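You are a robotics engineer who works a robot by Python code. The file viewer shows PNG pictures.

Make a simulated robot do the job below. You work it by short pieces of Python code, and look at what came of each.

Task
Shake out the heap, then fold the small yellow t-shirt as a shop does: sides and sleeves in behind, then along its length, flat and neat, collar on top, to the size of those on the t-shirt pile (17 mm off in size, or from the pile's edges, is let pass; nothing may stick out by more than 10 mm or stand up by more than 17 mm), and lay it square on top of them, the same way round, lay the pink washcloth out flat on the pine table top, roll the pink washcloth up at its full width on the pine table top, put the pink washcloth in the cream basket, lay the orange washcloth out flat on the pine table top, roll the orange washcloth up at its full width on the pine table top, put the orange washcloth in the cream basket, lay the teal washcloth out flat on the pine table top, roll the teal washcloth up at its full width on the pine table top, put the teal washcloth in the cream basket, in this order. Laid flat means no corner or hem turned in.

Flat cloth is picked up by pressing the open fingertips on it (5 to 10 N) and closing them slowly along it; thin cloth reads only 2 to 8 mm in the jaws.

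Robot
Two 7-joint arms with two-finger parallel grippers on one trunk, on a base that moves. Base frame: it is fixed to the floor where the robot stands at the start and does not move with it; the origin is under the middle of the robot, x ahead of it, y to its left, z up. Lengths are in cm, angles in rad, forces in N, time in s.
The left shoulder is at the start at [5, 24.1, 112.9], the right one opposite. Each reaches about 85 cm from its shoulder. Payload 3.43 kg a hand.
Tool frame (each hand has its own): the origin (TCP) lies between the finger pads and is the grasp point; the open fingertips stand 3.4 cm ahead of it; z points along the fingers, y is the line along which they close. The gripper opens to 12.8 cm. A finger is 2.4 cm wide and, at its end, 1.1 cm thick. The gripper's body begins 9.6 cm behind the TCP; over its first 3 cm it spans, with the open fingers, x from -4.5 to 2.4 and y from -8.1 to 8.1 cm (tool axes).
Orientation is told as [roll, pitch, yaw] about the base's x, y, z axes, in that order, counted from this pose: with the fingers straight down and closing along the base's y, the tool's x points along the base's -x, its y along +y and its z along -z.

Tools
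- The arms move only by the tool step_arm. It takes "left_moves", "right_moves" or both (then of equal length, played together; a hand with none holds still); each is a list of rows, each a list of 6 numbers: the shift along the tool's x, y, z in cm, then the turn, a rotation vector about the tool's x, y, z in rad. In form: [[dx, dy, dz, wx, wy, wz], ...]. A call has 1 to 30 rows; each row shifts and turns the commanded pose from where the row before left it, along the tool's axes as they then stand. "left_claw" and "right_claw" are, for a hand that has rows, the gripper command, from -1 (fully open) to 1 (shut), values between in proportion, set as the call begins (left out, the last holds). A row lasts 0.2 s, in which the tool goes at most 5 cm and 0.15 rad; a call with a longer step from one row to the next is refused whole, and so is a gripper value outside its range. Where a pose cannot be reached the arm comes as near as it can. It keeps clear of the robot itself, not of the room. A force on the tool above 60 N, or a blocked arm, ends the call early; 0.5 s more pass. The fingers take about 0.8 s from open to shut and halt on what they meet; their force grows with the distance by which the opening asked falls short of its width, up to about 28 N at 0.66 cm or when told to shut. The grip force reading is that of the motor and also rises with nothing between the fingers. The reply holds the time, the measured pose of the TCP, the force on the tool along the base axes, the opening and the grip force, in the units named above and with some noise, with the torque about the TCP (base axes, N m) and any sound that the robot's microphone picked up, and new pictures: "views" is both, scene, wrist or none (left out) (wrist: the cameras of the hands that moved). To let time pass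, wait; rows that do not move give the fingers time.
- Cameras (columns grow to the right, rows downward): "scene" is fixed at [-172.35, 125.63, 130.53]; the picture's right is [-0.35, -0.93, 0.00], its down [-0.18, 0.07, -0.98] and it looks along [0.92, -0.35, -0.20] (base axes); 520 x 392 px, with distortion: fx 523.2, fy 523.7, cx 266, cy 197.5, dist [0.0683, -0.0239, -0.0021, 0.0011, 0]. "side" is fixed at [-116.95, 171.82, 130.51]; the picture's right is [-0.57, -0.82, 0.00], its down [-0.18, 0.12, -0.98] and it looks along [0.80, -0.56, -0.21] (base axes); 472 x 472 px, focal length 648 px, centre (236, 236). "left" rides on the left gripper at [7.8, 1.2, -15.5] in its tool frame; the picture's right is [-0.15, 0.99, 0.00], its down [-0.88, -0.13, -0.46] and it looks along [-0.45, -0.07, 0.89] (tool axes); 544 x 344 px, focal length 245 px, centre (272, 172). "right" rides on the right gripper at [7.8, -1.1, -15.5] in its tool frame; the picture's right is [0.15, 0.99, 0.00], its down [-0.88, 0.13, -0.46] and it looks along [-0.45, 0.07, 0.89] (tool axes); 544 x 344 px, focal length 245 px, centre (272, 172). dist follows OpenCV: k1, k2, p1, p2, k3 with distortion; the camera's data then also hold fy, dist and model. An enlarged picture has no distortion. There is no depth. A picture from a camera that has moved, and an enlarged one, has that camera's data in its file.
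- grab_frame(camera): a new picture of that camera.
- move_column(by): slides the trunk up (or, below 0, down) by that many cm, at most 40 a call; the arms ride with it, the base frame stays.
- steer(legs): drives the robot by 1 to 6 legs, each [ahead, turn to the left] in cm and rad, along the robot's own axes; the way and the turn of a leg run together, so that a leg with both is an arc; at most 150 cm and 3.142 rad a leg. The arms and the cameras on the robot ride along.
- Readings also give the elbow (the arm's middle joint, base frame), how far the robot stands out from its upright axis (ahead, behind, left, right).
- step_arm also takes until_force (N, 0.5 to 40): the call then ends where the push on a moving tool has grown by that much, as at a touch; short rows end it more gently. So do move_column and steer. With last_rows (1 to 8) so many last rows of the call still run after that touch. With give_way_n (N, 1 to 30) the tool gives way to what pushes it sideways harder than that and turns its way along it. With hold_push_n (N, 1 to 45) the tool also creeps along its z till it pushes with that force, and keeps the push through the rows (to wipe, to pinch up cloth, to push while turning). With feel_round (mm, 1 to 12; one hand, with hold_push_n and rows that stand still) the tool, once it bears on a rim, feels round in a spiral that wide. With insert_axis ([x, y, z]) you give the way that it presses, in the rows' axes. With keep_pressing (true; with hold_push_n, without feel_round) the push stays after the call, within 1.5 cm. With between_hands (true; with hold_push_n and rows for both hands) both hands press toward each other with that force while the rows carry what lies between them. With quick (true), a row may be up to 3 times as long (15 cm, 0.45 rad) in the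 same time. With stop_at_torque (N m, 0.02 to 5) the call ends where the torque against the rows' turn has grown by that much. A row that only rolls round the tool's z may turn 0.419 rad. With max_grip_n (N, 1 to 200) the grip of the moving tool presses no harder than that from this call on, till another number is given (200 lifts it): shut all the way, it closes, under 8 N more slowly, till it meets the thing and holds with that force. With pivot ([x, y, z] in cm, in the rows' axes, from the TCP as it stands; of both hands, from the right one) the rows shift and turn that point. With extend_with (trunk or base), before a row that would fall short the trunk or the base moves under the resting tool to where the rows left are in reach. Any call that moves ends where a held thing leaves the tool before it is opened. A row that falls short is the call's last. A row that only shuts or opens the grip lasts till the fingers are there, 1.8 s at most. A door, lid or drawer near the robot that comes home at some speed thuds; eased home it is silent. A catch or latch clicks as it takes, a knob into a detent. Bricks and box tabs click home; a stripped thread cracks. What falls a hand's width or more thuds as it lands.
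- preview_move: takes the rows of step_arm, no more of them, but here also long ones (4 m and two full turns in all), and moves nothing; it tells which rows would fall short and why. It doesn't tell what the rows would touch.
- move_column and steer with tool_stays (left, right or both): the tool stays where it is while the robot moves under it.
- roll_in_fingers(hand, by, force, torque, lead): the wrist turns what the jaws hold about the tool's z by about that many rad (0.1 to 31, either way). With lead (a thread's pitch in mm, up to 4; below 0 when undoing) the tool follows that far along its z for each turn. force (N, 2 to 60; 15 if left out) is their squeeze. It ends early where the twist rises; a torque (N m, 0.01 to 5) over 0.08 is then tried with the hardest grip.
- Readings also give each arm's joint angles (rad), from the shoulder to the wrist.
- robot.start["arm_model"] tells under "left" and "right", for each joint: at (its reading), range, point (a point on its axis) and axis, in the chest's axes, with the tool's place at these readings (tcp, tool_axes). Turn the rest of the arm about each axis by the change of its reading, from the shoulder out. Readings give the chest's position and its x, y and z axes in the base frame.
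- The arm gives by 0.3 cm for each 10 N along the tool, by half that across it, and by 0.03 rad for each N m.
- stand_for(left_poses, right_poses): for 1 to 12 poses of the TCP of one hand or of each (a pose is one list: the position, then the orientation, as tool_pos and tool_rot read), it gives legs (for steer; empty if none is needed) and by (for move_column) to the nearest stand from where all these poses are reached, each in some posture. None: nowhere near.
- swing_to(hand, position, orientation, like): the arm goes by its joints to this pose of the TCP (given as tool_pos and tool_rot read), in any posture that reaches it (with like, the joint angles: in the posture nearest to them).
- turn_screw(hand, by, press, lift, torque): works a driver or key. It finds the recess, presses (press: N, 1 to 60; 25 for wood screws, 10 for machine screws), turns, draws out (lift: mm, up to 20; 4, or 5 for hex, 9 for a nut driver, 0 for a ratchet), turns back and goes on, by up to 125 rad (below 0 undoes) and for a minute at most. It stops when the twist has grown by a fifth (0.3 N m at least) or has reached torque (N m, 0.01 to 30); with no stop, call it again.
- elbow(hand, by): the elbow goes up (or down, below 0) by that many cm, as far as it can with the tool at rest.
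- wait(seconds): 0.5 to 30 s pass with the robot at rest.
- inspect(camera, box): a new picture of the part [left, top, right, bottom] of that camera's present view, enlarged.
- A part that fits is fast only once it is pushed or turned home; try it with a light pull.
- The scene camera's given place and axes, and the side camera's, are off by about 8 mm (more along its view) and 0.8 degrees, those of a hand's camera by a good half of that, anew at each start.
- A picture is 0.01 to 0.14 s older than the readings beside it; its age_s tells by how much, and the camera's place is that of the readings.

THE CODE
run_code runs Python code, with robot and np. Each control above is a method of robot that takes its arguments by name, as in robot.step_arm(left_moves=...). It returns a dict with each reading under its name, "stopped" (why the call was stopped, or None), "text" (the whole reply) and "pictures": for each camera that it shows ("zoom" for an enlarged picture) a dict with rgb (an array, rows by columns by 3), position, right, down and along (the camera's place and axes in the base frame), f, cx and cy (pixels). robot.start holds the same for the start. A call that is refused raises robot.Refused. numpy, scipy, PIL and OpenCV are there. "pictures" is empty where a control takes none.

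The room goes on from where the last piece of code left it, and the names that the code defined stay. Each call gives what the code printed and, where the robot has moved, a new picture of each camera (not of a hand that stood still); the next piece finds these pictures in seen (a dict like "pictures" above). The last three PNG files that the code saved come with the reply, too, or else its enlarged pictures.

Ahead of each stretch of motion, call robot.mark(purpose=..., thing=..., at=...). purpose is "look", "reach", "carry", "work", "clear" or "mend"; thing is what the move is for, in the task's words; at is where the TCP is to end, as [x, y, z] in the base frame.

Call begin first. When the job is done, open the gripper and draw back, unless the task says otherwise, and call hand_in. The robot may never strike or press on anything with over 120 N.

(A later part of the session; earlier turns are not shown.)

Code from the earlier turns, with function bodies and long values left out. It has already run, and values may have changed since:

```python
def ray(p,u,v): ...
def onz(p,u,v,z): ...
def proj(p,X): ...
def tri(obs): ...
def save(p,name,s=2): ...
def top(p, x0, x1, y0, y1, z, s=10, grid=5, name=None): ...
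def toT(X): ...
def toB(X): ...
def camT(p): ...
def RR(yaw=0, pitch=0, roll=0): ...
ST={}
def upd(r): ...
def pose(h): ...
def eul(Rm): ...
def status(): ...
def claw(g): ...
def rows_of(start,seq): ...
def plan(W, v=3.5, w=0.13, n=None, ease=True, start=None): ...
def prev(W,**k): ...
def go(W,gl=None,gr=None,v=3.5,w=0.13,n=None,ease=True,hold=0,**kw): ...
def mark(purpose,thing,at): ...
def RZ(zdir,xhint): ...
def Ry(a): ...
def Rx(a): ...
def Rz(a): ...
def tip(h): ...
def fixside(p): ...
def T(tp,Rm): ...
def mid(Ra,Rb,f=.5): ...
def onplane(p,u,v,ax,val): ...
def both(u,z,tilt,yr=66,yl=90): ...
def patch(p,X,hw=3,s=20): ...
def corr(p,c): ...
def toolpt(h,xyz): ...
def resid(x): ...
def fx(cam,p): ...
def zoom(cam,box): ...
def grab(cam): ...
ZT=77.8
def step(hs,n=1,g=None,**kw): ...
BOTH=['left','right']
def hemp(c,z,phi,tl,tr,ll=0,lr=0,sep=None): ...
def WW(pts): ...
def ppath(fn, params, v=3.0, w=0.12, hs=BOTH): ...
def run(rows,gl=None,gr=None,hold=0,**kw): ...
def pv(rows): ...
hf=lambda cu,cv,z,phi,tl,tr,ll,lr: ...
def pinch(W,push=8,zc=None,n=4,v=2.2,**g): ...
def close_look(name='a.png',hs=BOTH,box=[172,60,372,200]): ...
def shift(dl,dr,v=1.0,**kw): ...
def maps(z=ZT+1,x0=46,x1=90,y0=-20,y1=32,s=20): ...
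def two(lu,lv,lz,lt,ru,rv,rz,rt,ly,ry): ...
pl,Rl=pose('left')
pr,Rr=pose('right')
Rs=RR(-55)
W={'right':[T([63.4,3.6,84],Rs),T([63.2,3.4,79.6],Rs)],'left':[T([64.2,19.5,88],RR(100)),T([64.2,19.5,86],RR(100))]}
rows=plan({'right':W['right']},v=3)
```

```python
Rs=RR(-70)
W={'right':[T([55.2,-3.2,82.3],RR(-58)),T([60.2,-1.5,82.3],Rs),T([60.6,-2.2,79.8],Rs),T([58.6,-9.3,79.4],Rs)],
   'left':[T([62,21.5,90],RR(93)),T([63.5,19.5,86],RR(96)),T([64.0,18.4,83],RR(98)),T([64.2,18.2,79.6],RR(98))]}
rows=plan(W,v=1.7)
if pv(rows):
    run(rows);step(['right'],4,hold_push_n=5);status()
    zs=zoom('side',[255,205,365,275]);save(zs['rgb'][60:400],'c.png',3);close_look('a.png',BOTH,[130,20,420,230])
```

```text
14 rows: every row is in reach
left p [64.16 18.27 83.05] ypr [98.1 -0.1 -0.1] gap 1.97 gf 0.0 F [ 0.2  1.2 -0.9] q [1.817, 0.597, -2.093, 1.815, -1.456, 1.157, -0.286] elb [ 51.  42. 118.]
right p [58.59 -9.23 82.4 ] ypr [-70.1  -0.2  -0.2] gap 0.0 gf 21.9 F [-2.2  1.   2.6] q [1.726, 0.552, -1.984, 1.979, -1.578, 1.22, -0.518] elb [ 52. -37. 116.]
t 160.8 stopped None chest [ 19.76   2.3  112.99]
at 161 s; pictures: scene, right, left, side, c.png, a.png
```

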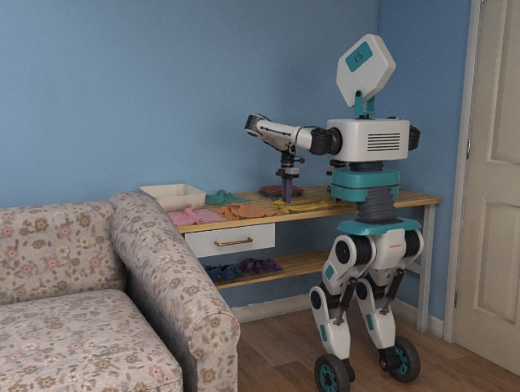

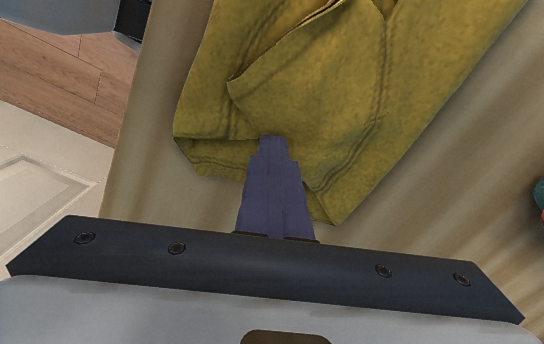

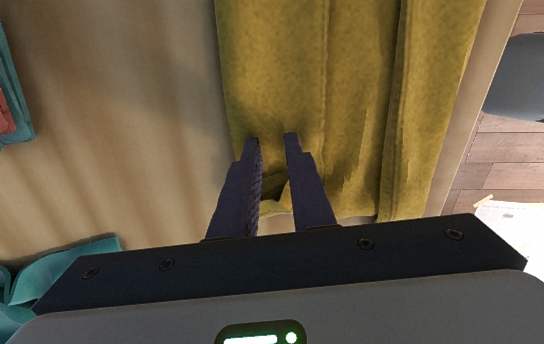

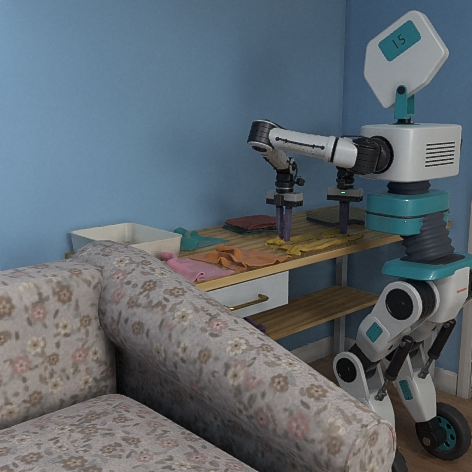

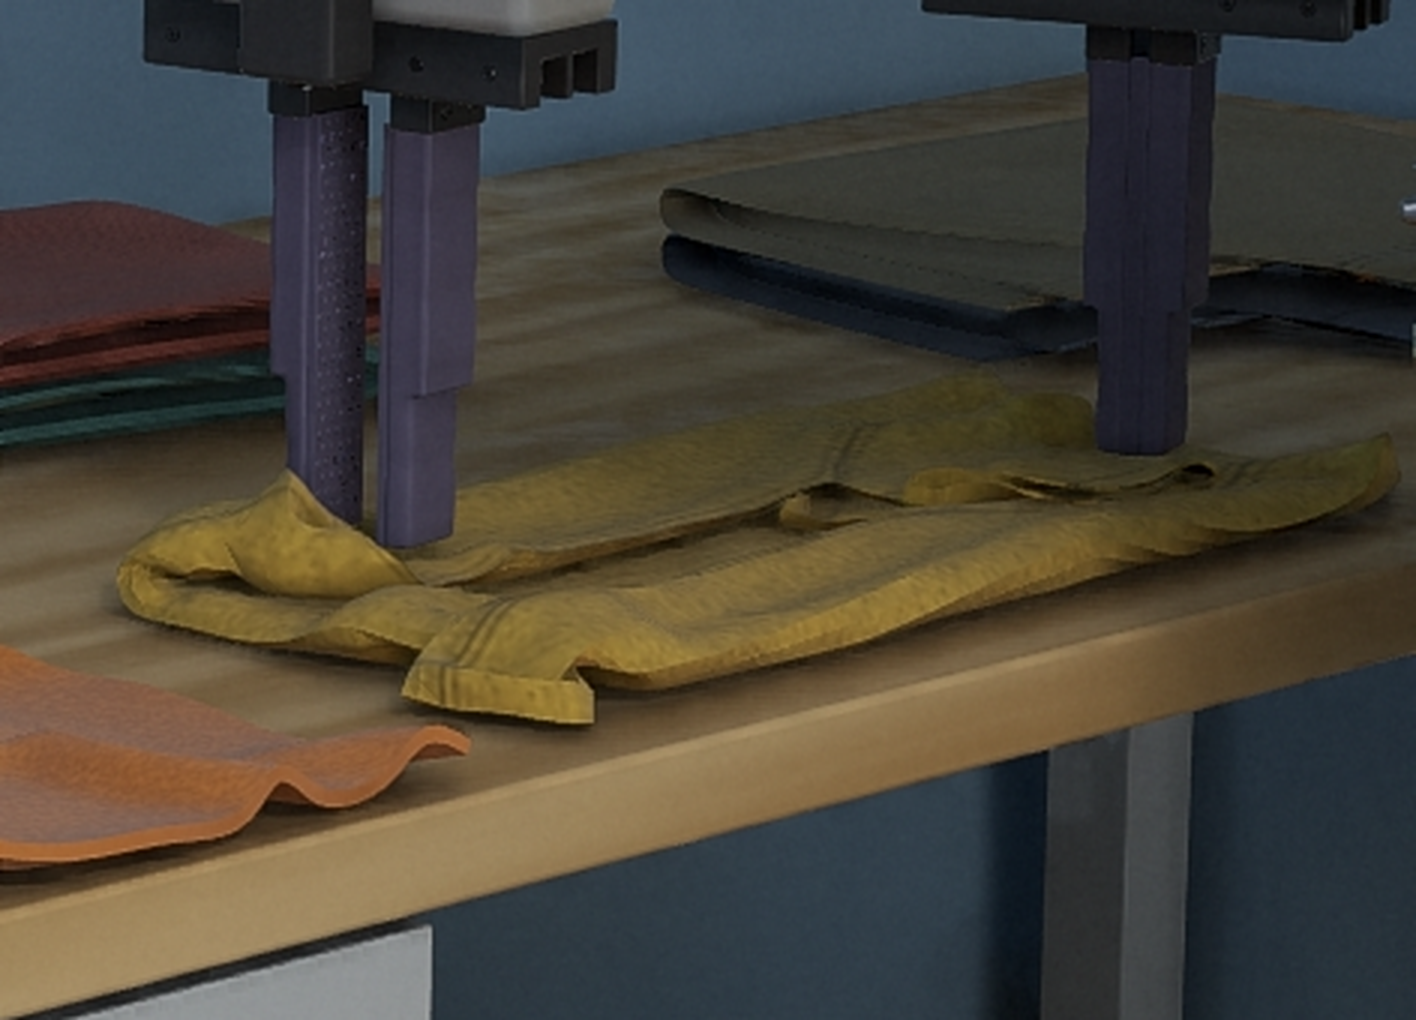

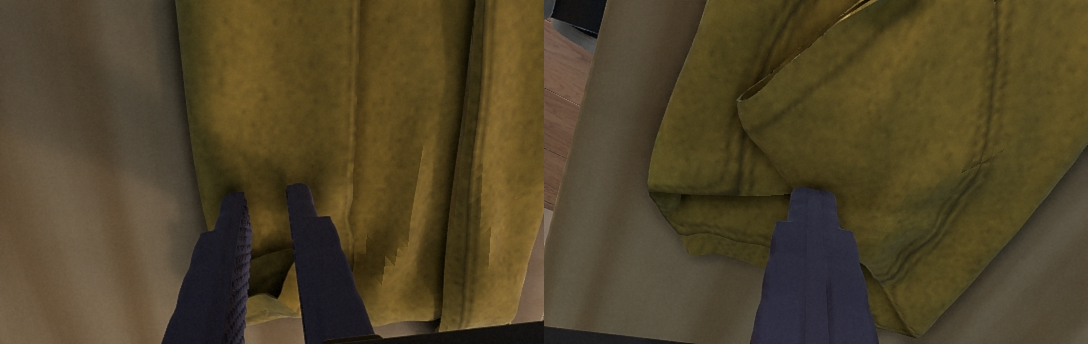

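```python
pr,Rr=pose('right')
W={'left':[T([64.2,21,79.3],RR(98)),T([64.0,25.5,79.3],RR(95)),T([63.8,29.5,78.9],RR(92))],'right':[(pr+[0,0,-0.5],Rr)]*3}
run(plan(W,v=1.2));status()
zs=zoom('side',[245,215,325,275]);save(zs['rgb'][60:400],'c.png',3)
zl=zoom('left',[150,0,450,190]);top(zl,46,72,12,34,ZT+1,s=36,name='a.png',grid=2);
```

```text
left p [63.82 29.48 82.32] ypr [92.1  0.2  0.1] gap 1.97 gf 0.0 F [-1.9 -2.1  0.9] q [1.855, 0.901, -2.168, 1.854, -1.494, 1.166, -0.651] elb [ 45.  50. 118.]
right p [58.56 -9.23 81.94] ypr [-70.1  -0.2  -0.2] gap 0.0 gf 21.4 F [-2.1  1.4  2. ] q [1.719, 0.55, -1.988, 1.977, -1.587, 1.215, -0.517] elb [ 52. -36. 116.]
t 163.3 stopped None chest [ 19.75   2.31 112.89]
at 163 s; pictures: scene, right, left, side, c.png, a.png
```

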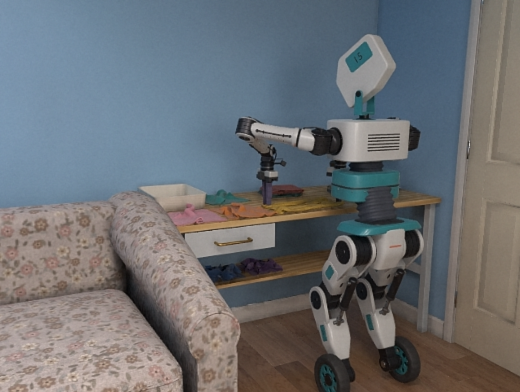

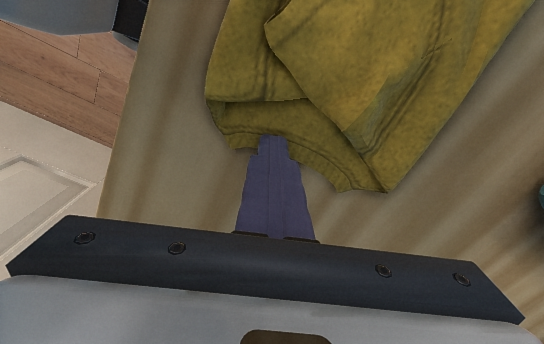

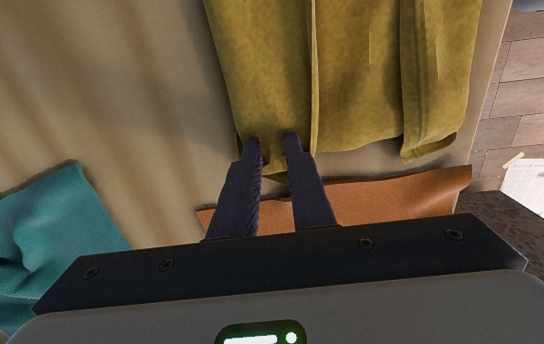

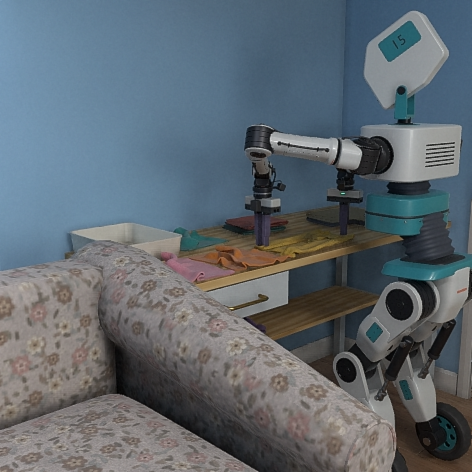

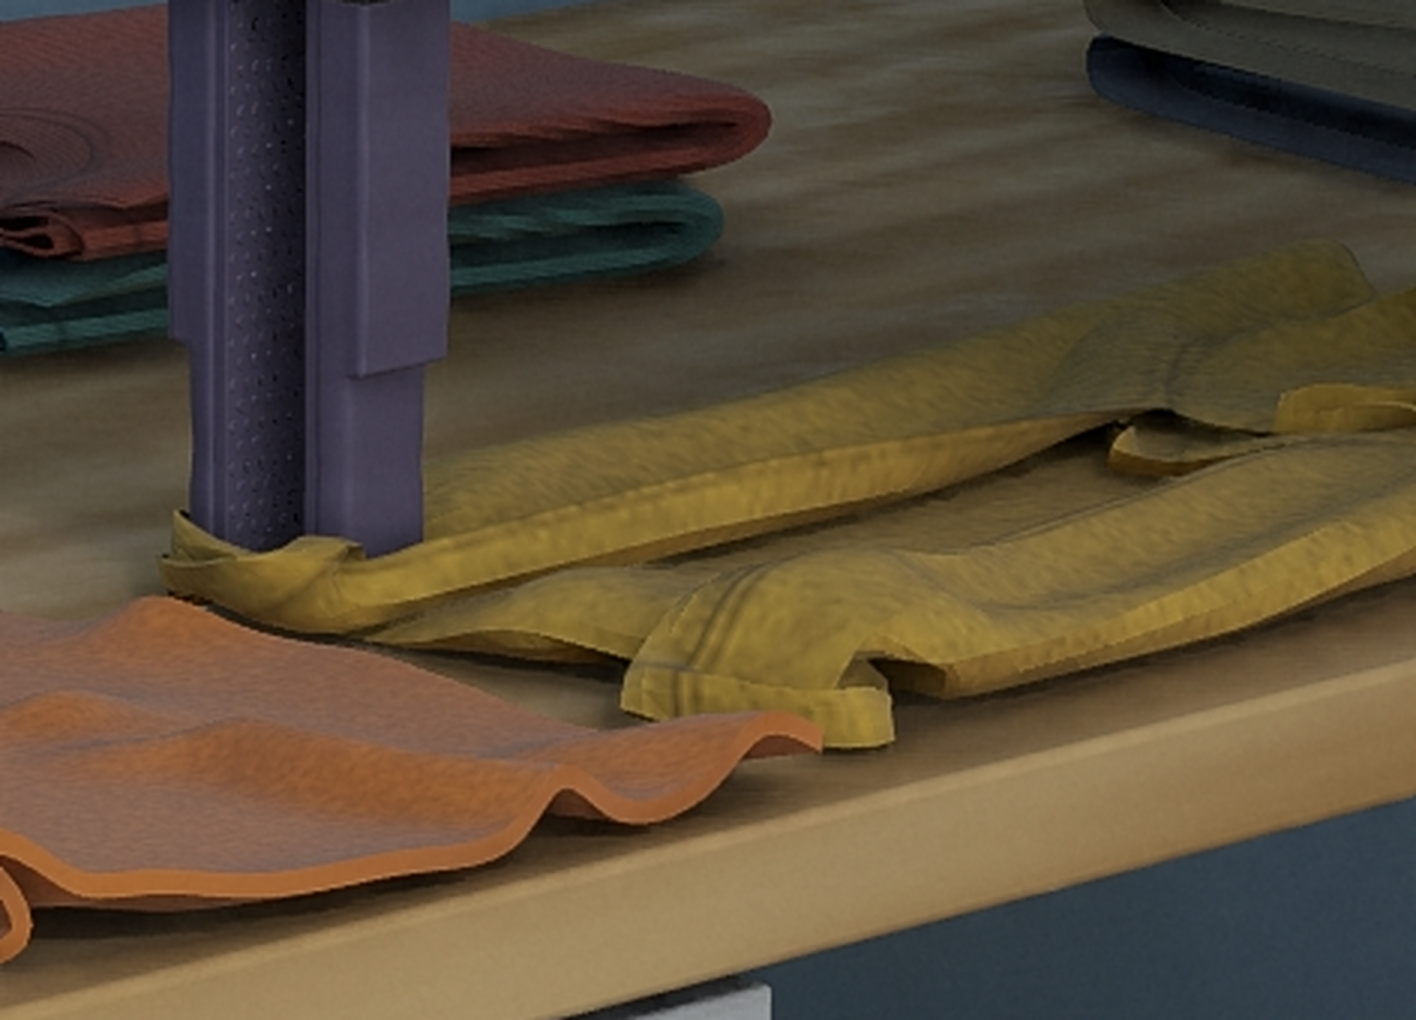

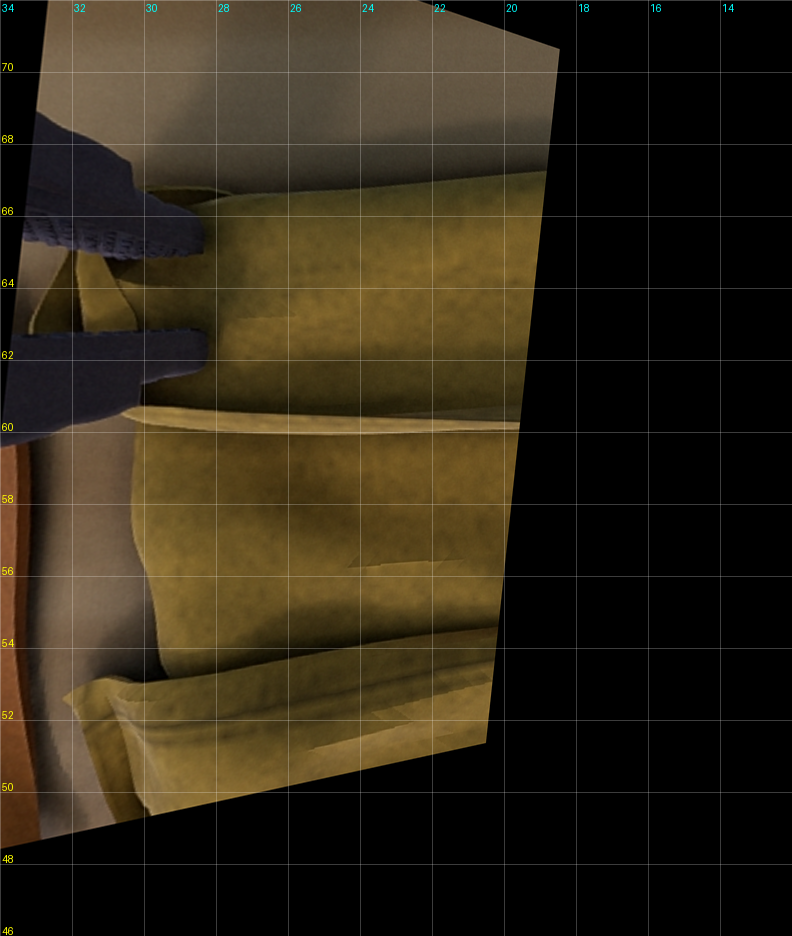

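```python
step(['right'],5,hold_push_n=6);print(tip('right'),ST['right_ft_force'])
shift([0,0.5,-0.1],[0,-4.5,-0.05],v=1.0);status()
zs=zoom('side',[245,215,325,275]);save(zs['rgb'][60:400],'c.png',3)
zl=zoom('left',[150,0,450,190]);top(zl,46,72,12,34,ZT+1,s=36,name='a.png',grid=2);
```

```text
[58.55 -9.26 78.14] [-1.6, -0.5, 5.0]
left p [63.73 29.94 82.2 ] ypr [92.1  0.2  0.1] gap 1.97 gf 0.1 F [-1.  -1.2  1.3] q [1.854, 0.913, -2.171, 1.854, -1.499, 1.164, -0.663] elb [ 45.  50. 118.]
right p [ 58.6  -13.62  81.51] ypr [-70.    0.1   0.1] gap 0.0 gf 21.8 F [-3.3  4.2  5.2] q [1.724, 0.695, -2.018, 2.026, -1.616, 1.204, -0.606] elb [ 50. -40. 116.]
t 166.5 stopped None chest [ 19.72   2.3  112.89]
at 167 s; pictures: scene, right, left, side, c.png, a.png
```

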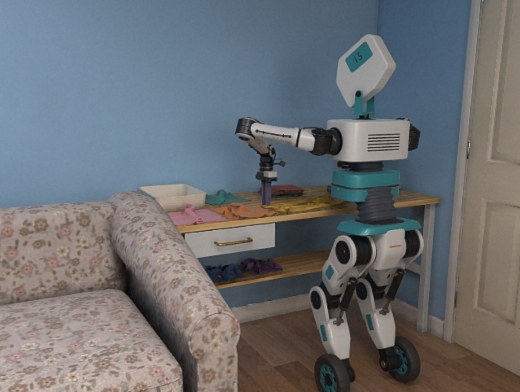

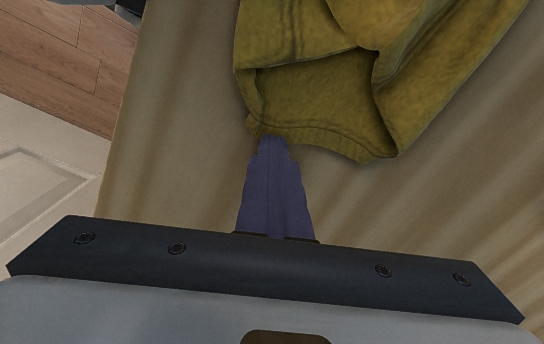

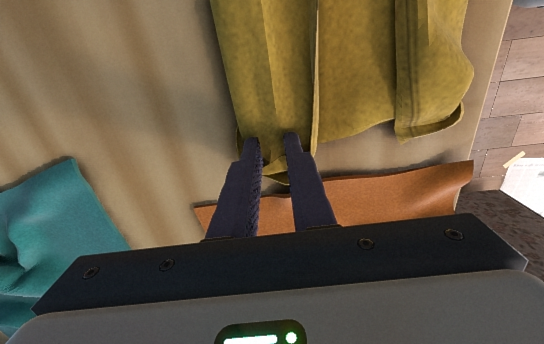

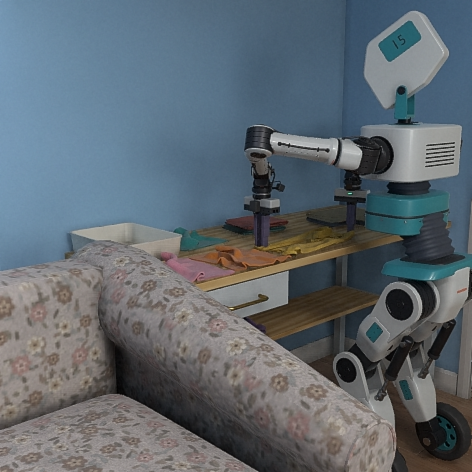

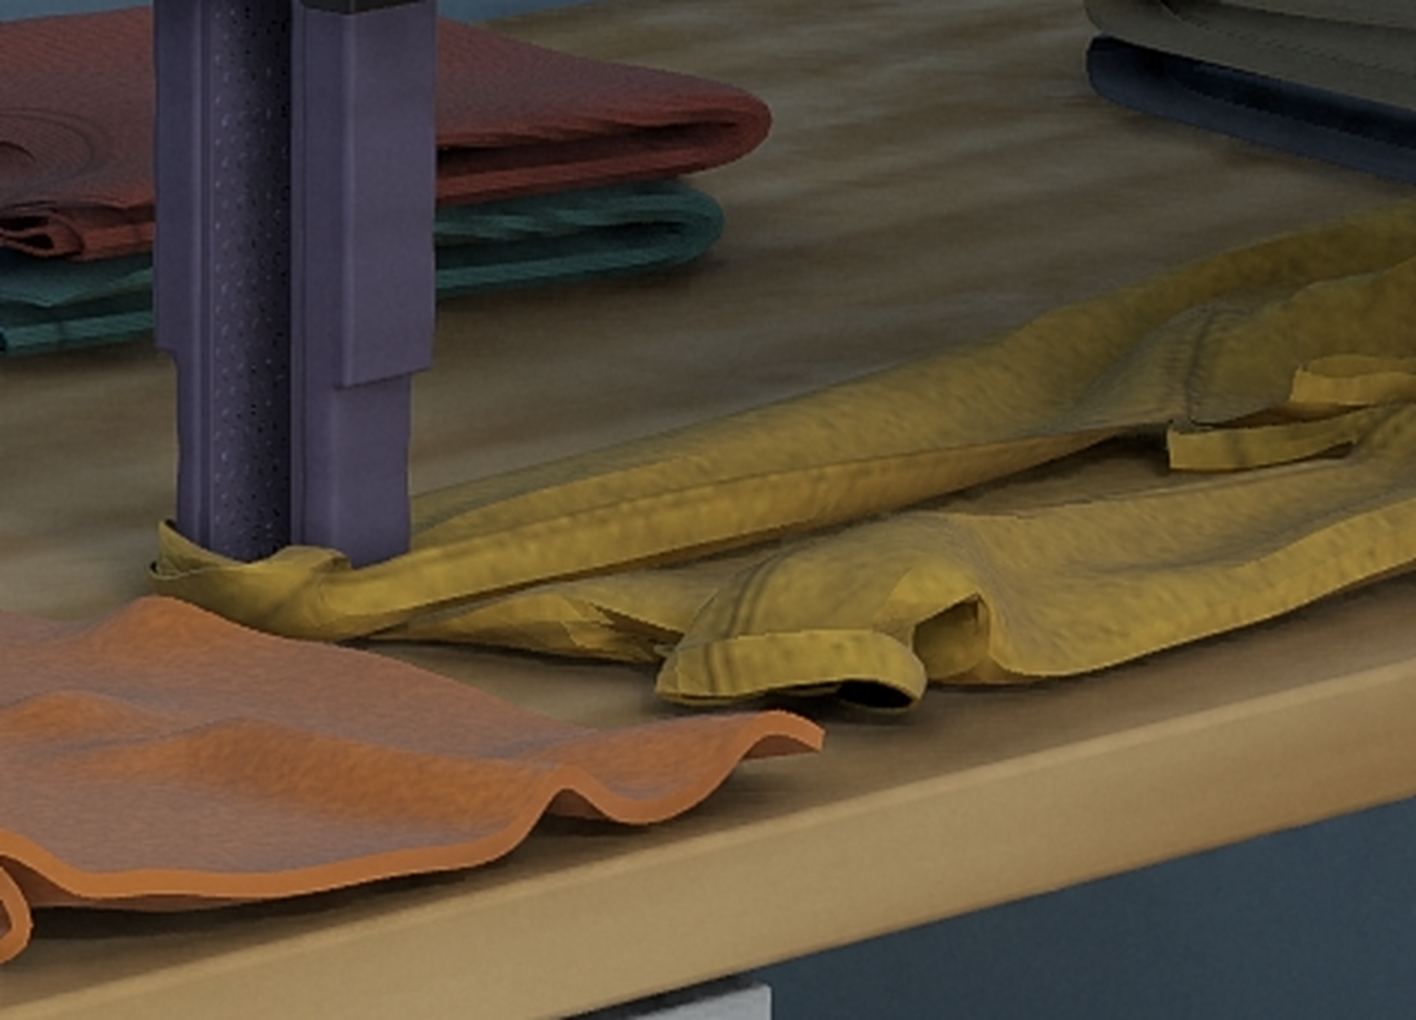

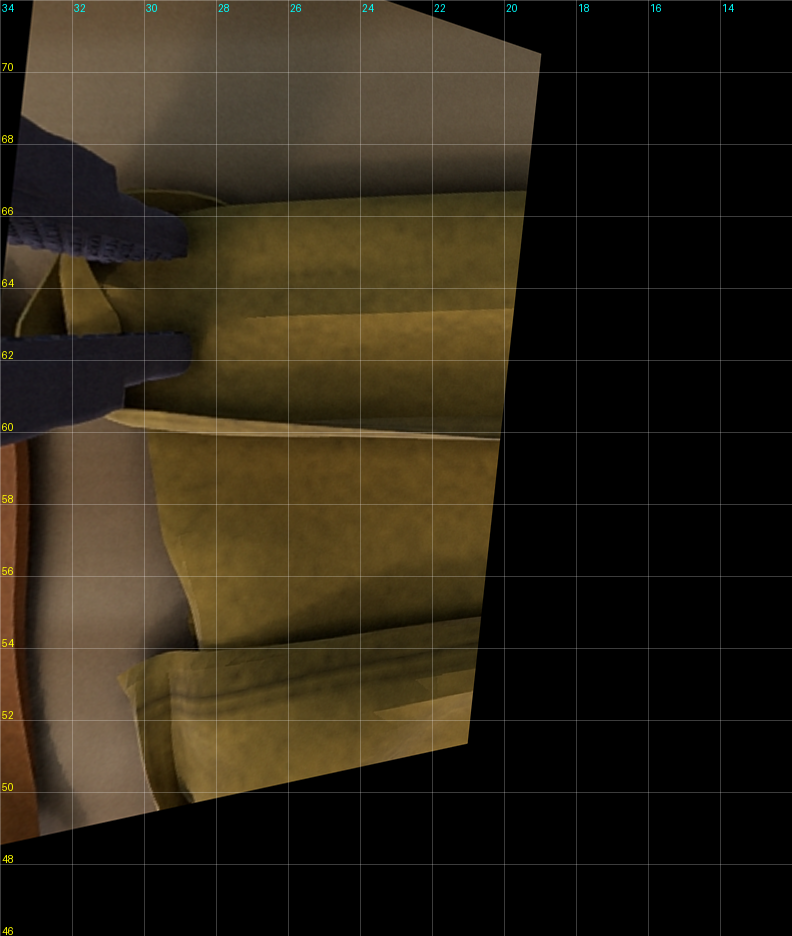

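```python
mark('clear','yellow t-shirt',[60,24,98])
go({'left':[T([63.7,29.3,81.0],Rx(12)@RR(92)),T([63.5,29.0,84],Rx(12)@RR(92))]},v=0.9,w=.07)
pr,Rr=pose('right')
W={'left':[T([62,27,88],RR(90)),([60,26,99],RR(90))],'right':[(pr+[0,0,4],Rr),([59,-4,99],RR(-90))]}
run(plan(W,v=3),gl=4,gr=4);status()
def striplook(z=ZT+1.2):
    a_,b_=zoom('left',[170,0,430,165]),zoom('right',[130,0,390,165])
    top(a_,46,72,8,36,z,s=34,name='a.png',grid=2);top(b_,46,72,-18,10,z,s=34,name='b.png',grid=2)
    zs=zoom('side',[255,205,365,275]);save(zs['rgb'][60:400],'c.png',3)
striplook()
```

```text
["left joints allow a turn about the tool's z of: [2.443, -3.491]"]
left p [60.01 26.04 99.01] ypr [90.1 -0.1 -0.1] gap 3.97 gf 0.0 F [-1.   1.  -1.2] q [2.19, 0.916, -2.002, 1.993, -1.21, 1.497, -0.586] elb [ 42.  50. 124.]
right p [58.98 -3.98 98.85] ypr [-89.7  -0.5   0. ] gap 3.99 gf 0.1 F [-1.7  0.   2.3] q [2.019, 0.421, -1.772, 1.854, -1.183, 1.461, -0.206] elb [ 51. -33. 125.]
t 170.9 stopped None chest [ 19.76   2.29 112.97]
at 171 s; pictures: scene, right, left, side, a.png, b.png, c.png
```

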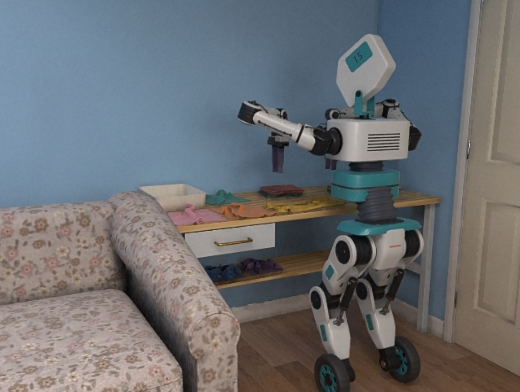

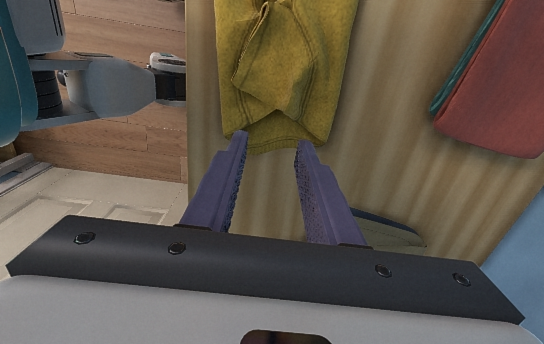

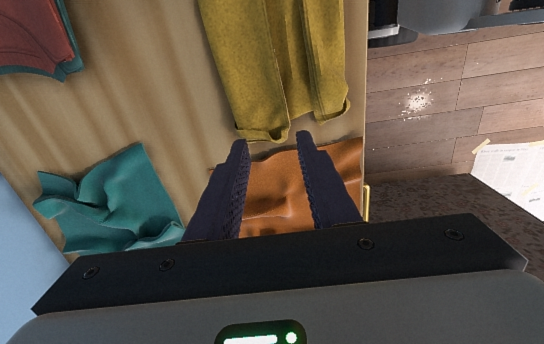

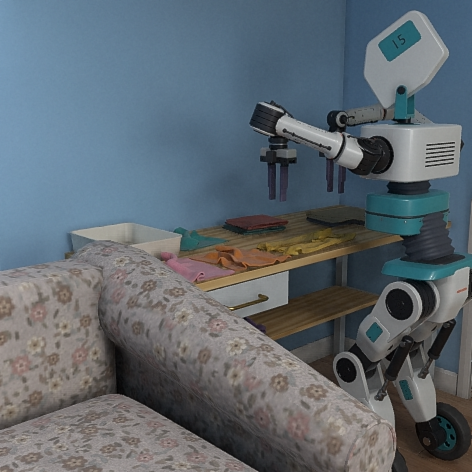

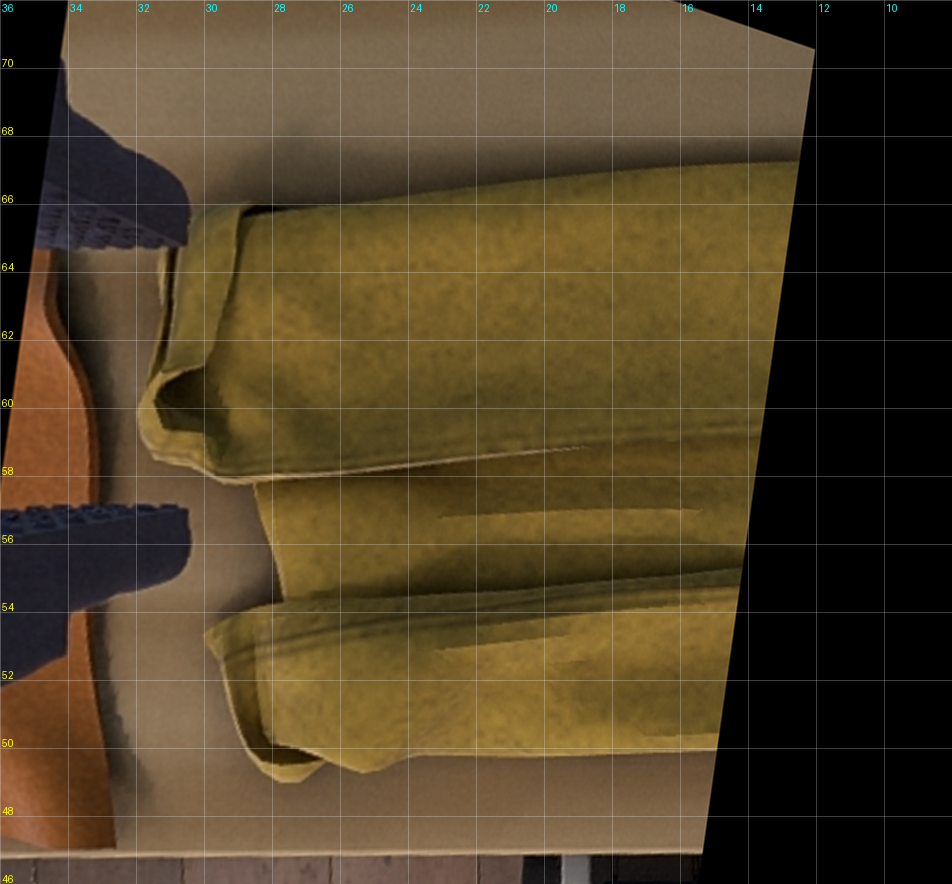

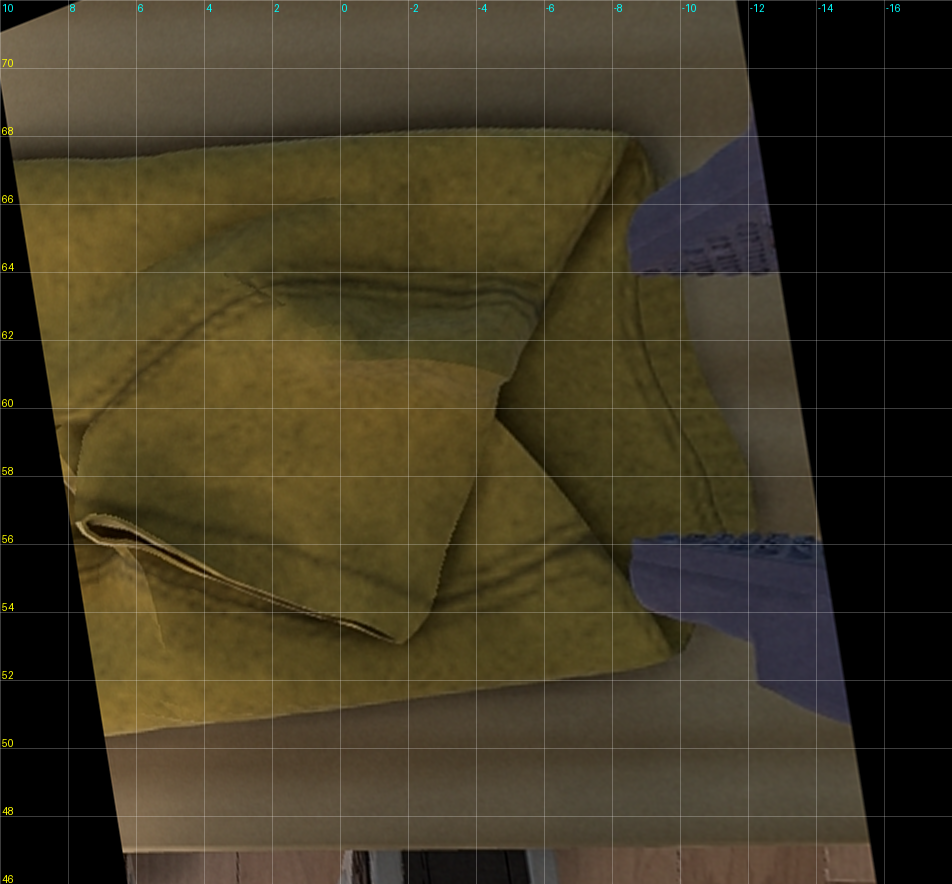

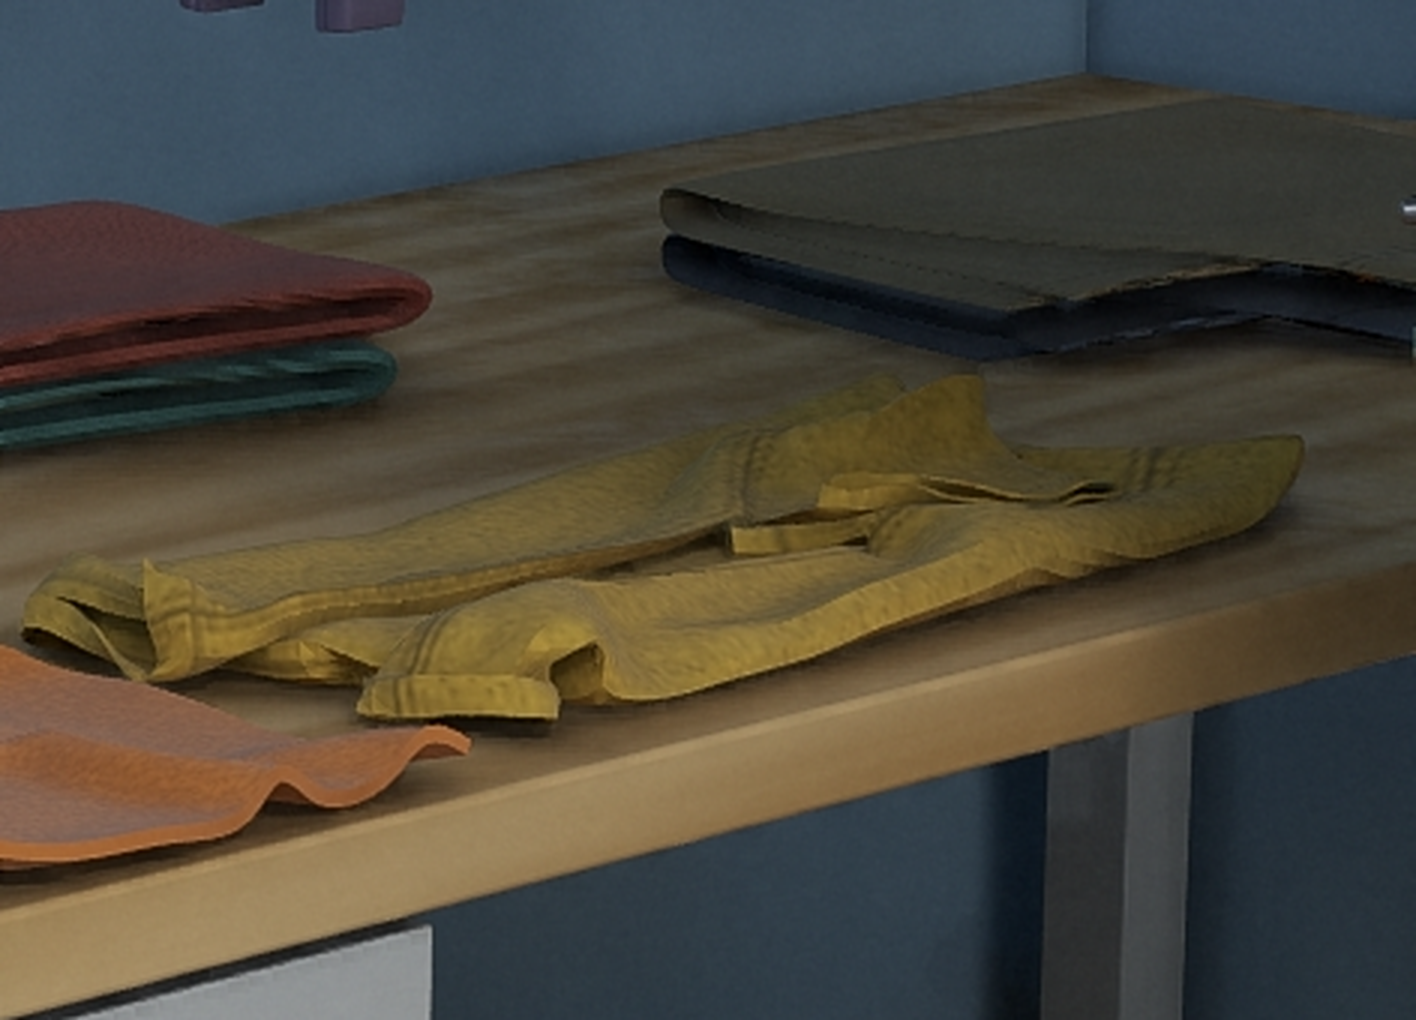

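```python
def spread(h,c,R,g0,g1,push=6,z0=79.6,via=None):
    key='gl' if h=='left' else 'gr'
    pts=(via or [])+[T([c[0],c[1],z0+3.5],R),T([c[0],c[1],z0],R)]
    run(plan({h:pts},v=3),**{key:g0})
    for i in range(4):
        step([h],4 if i==0 else 2,hold_push_n=push)
        if ST[h+'_ft_force'][2]>push-2.2: break
    print('pressed',tip(h),ST[h+'_ft_force'])
    if g1!=g0: step([h],1,g=g1)
mark('mend','yellow t-shirt',[60.3,-7.2,81.8])
spread('right',(60.3,-7.0),RR(-86),10.3,12.0);status()
zs=zoom('side',[255,205,365,275]);save(zs['rgb'][60:400],'c.png',3)
g=grab('right');top(g,46,72,-18,10,ZT+1.2,s=34,name='b.png',grid=2);
```

```text
pressed [60.28 -6.92 78.68] [-2.9, -0.6, 3.1]
left p [60.01 26.05 98.99] ypr [90.1 -0.1 -0.1] gap 3.97 gf 0.1 F [-1.1  1.6 -2.4] q [2.192, 0.916, -2.002, 1.993, -1.208, 1.499, -0.586] elb [ 42.  50. 124.]
right p [60.29 -6.94 82.09] ypr [-86.2   0.5  -0.2] gap 11.97 gf 0.1 F [-3.4 -0.3  3.4] q [1.731, 0.468, -1.993, 1.881, -1.531, 1.187, -0.265] elb [ 53. -34. 117.]
t 176.8 stopped None chest [ 19.76   2.3  112.89]
at 177 s; pictures: scene, right, side, c.png, b.png
```

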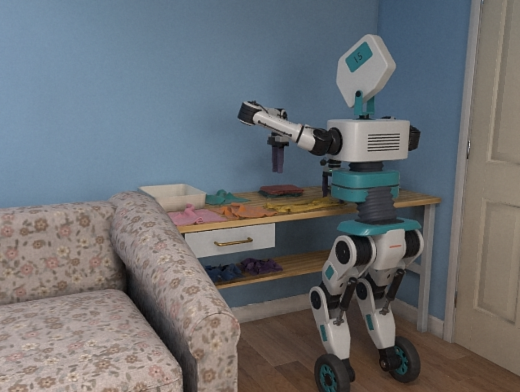

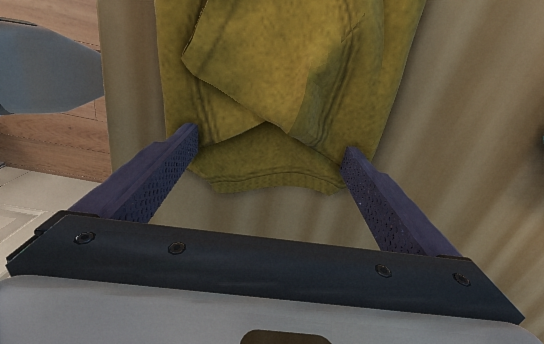

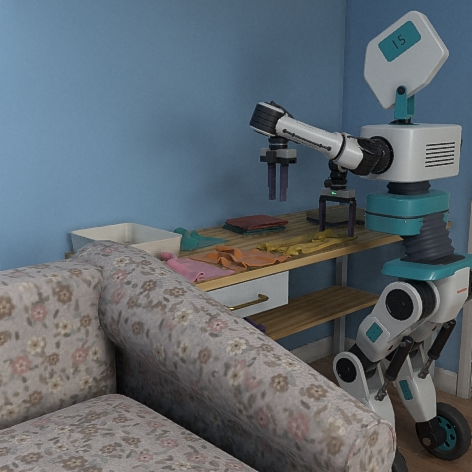

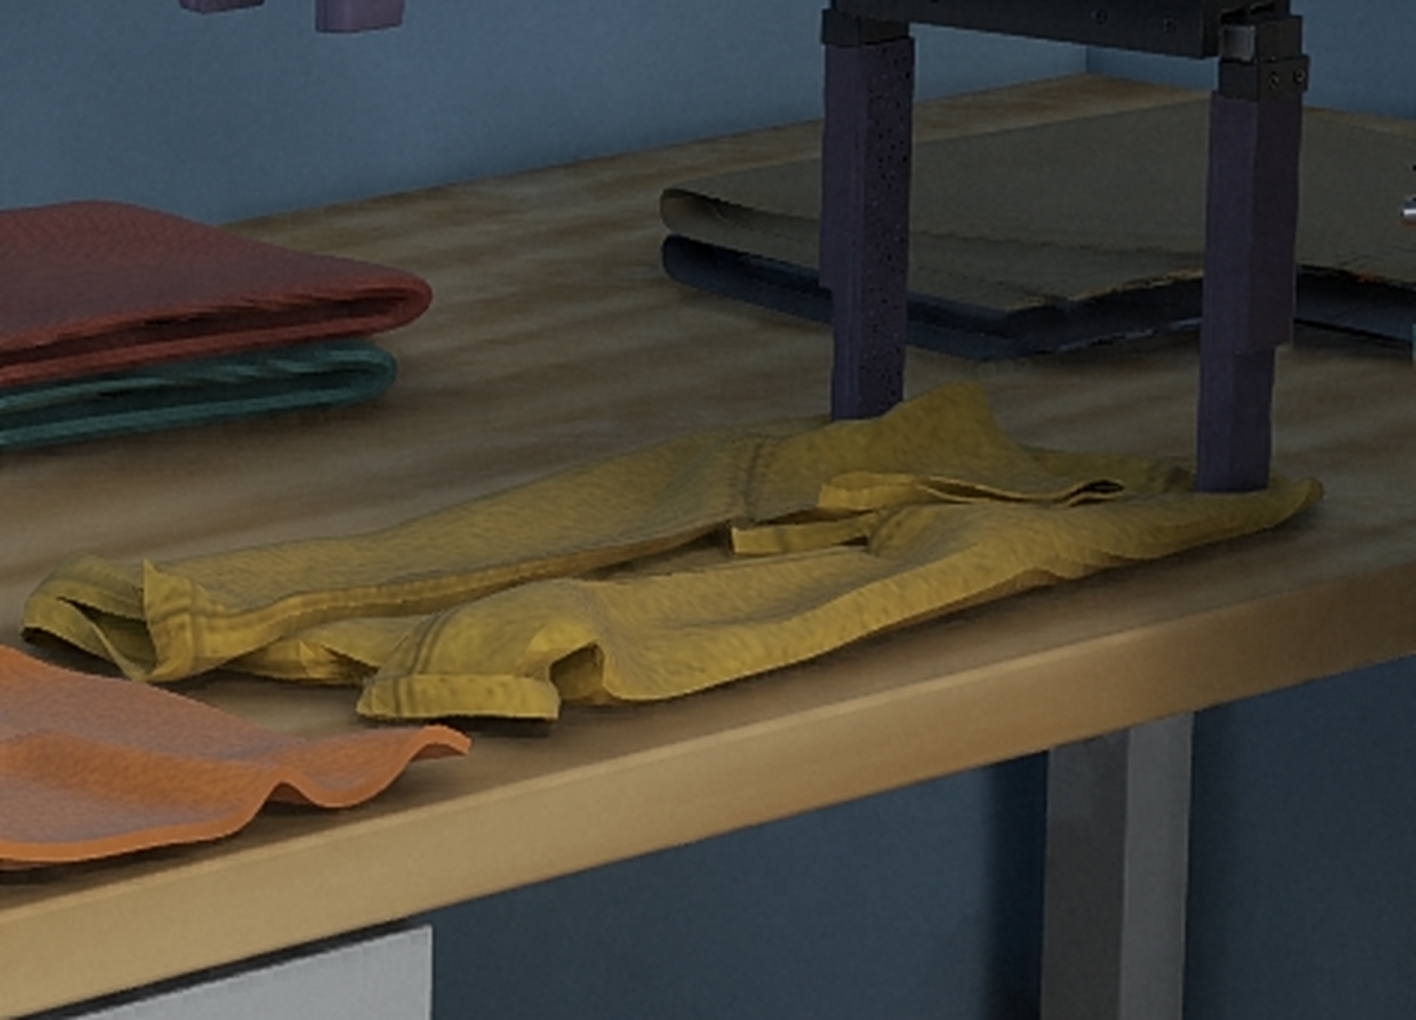

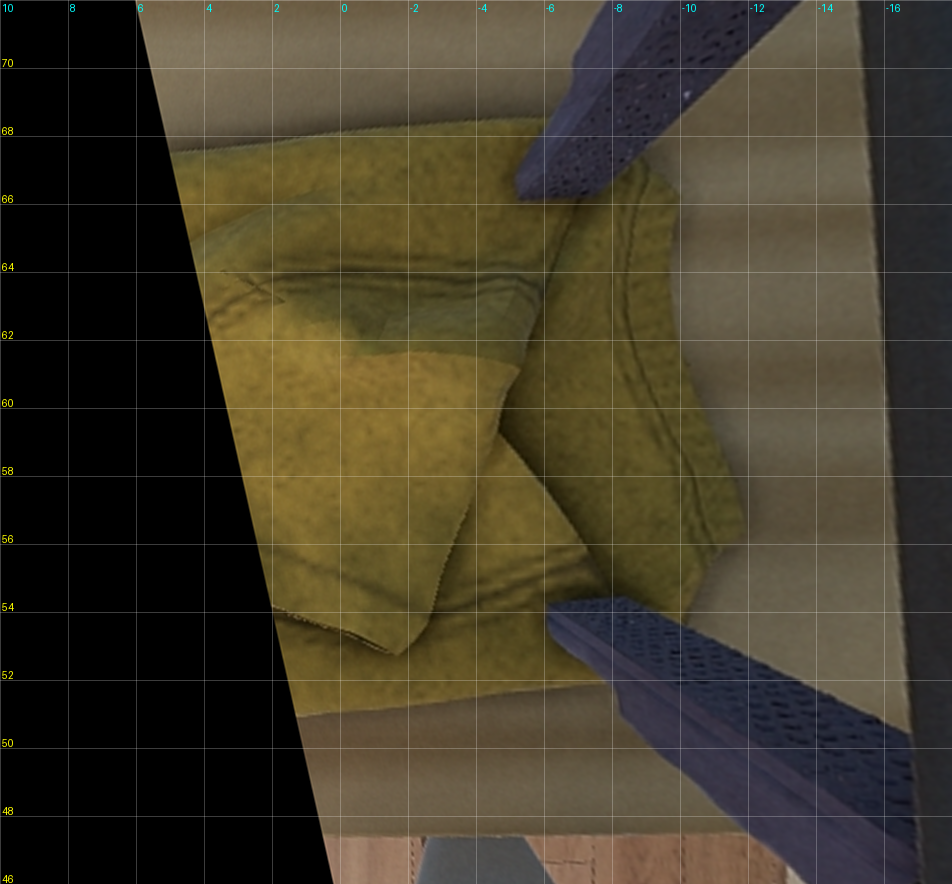

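```python
mark('work','yellow t-shirt',[57.6,29,82.8])
step(['right'],3,hold_push_n=8);print(tip('right'),ST['right_ft_force'])
Rl=RR(93)
run(plan({'left':[T([58.1,17,84],Rl),T([58.1,16.5,79.5],Rl)]},v=3),gl=10.2)
pr,Rr=pose('right');Rr2=Rz(-3)@Rr
W={'left':[T([57.8,23,79.45],Rl),T([57.5,28.3,79.4],Rl)],'right':[(pr+[-0.3,-2.5,-0.05],Rz(-1.5)@Rr),(pr+[-0.5,-4,-0.05],Rr2)]}
run(plan(W,v=1.1));status()
zs=zoom('side',[245,205,365,275]);save(zs['rgb'][60:400],'c.png',3)
g=grab('left');top(g,46,72,12,36,ZT+1.2,s=34,name='a.png',grid=2);
```

```text
[60.3  -6.91 78.42] [-3.6, -0.3, 5.8]
left p [57.41 28.27 82.82] ypr [92.9  0.1  0.1] gap 10.21 gf 0.1 F [-1.3 -1.5 -0.6] q [1.852, 1.018, -2.138, 2.115, -1.609, 1.216, -0.457] elb [ 42.  52. 117.]
right p [ 59.76 -10.84  81.81] ypr [-89.    0.5  -0.3] gap 11.97 gf 0.0 F [-2.4  2.8  5.5] q [1.74, 0.59, -2.025, 1.951, -1.56, 1.18, -0.262] elb [ 51. -38. 117.]
t 182.9 stopped None chest [ 19.74   2.31 113.  ]
at 183 s; pictures: scene, right, left, side, c.png, a.png
```

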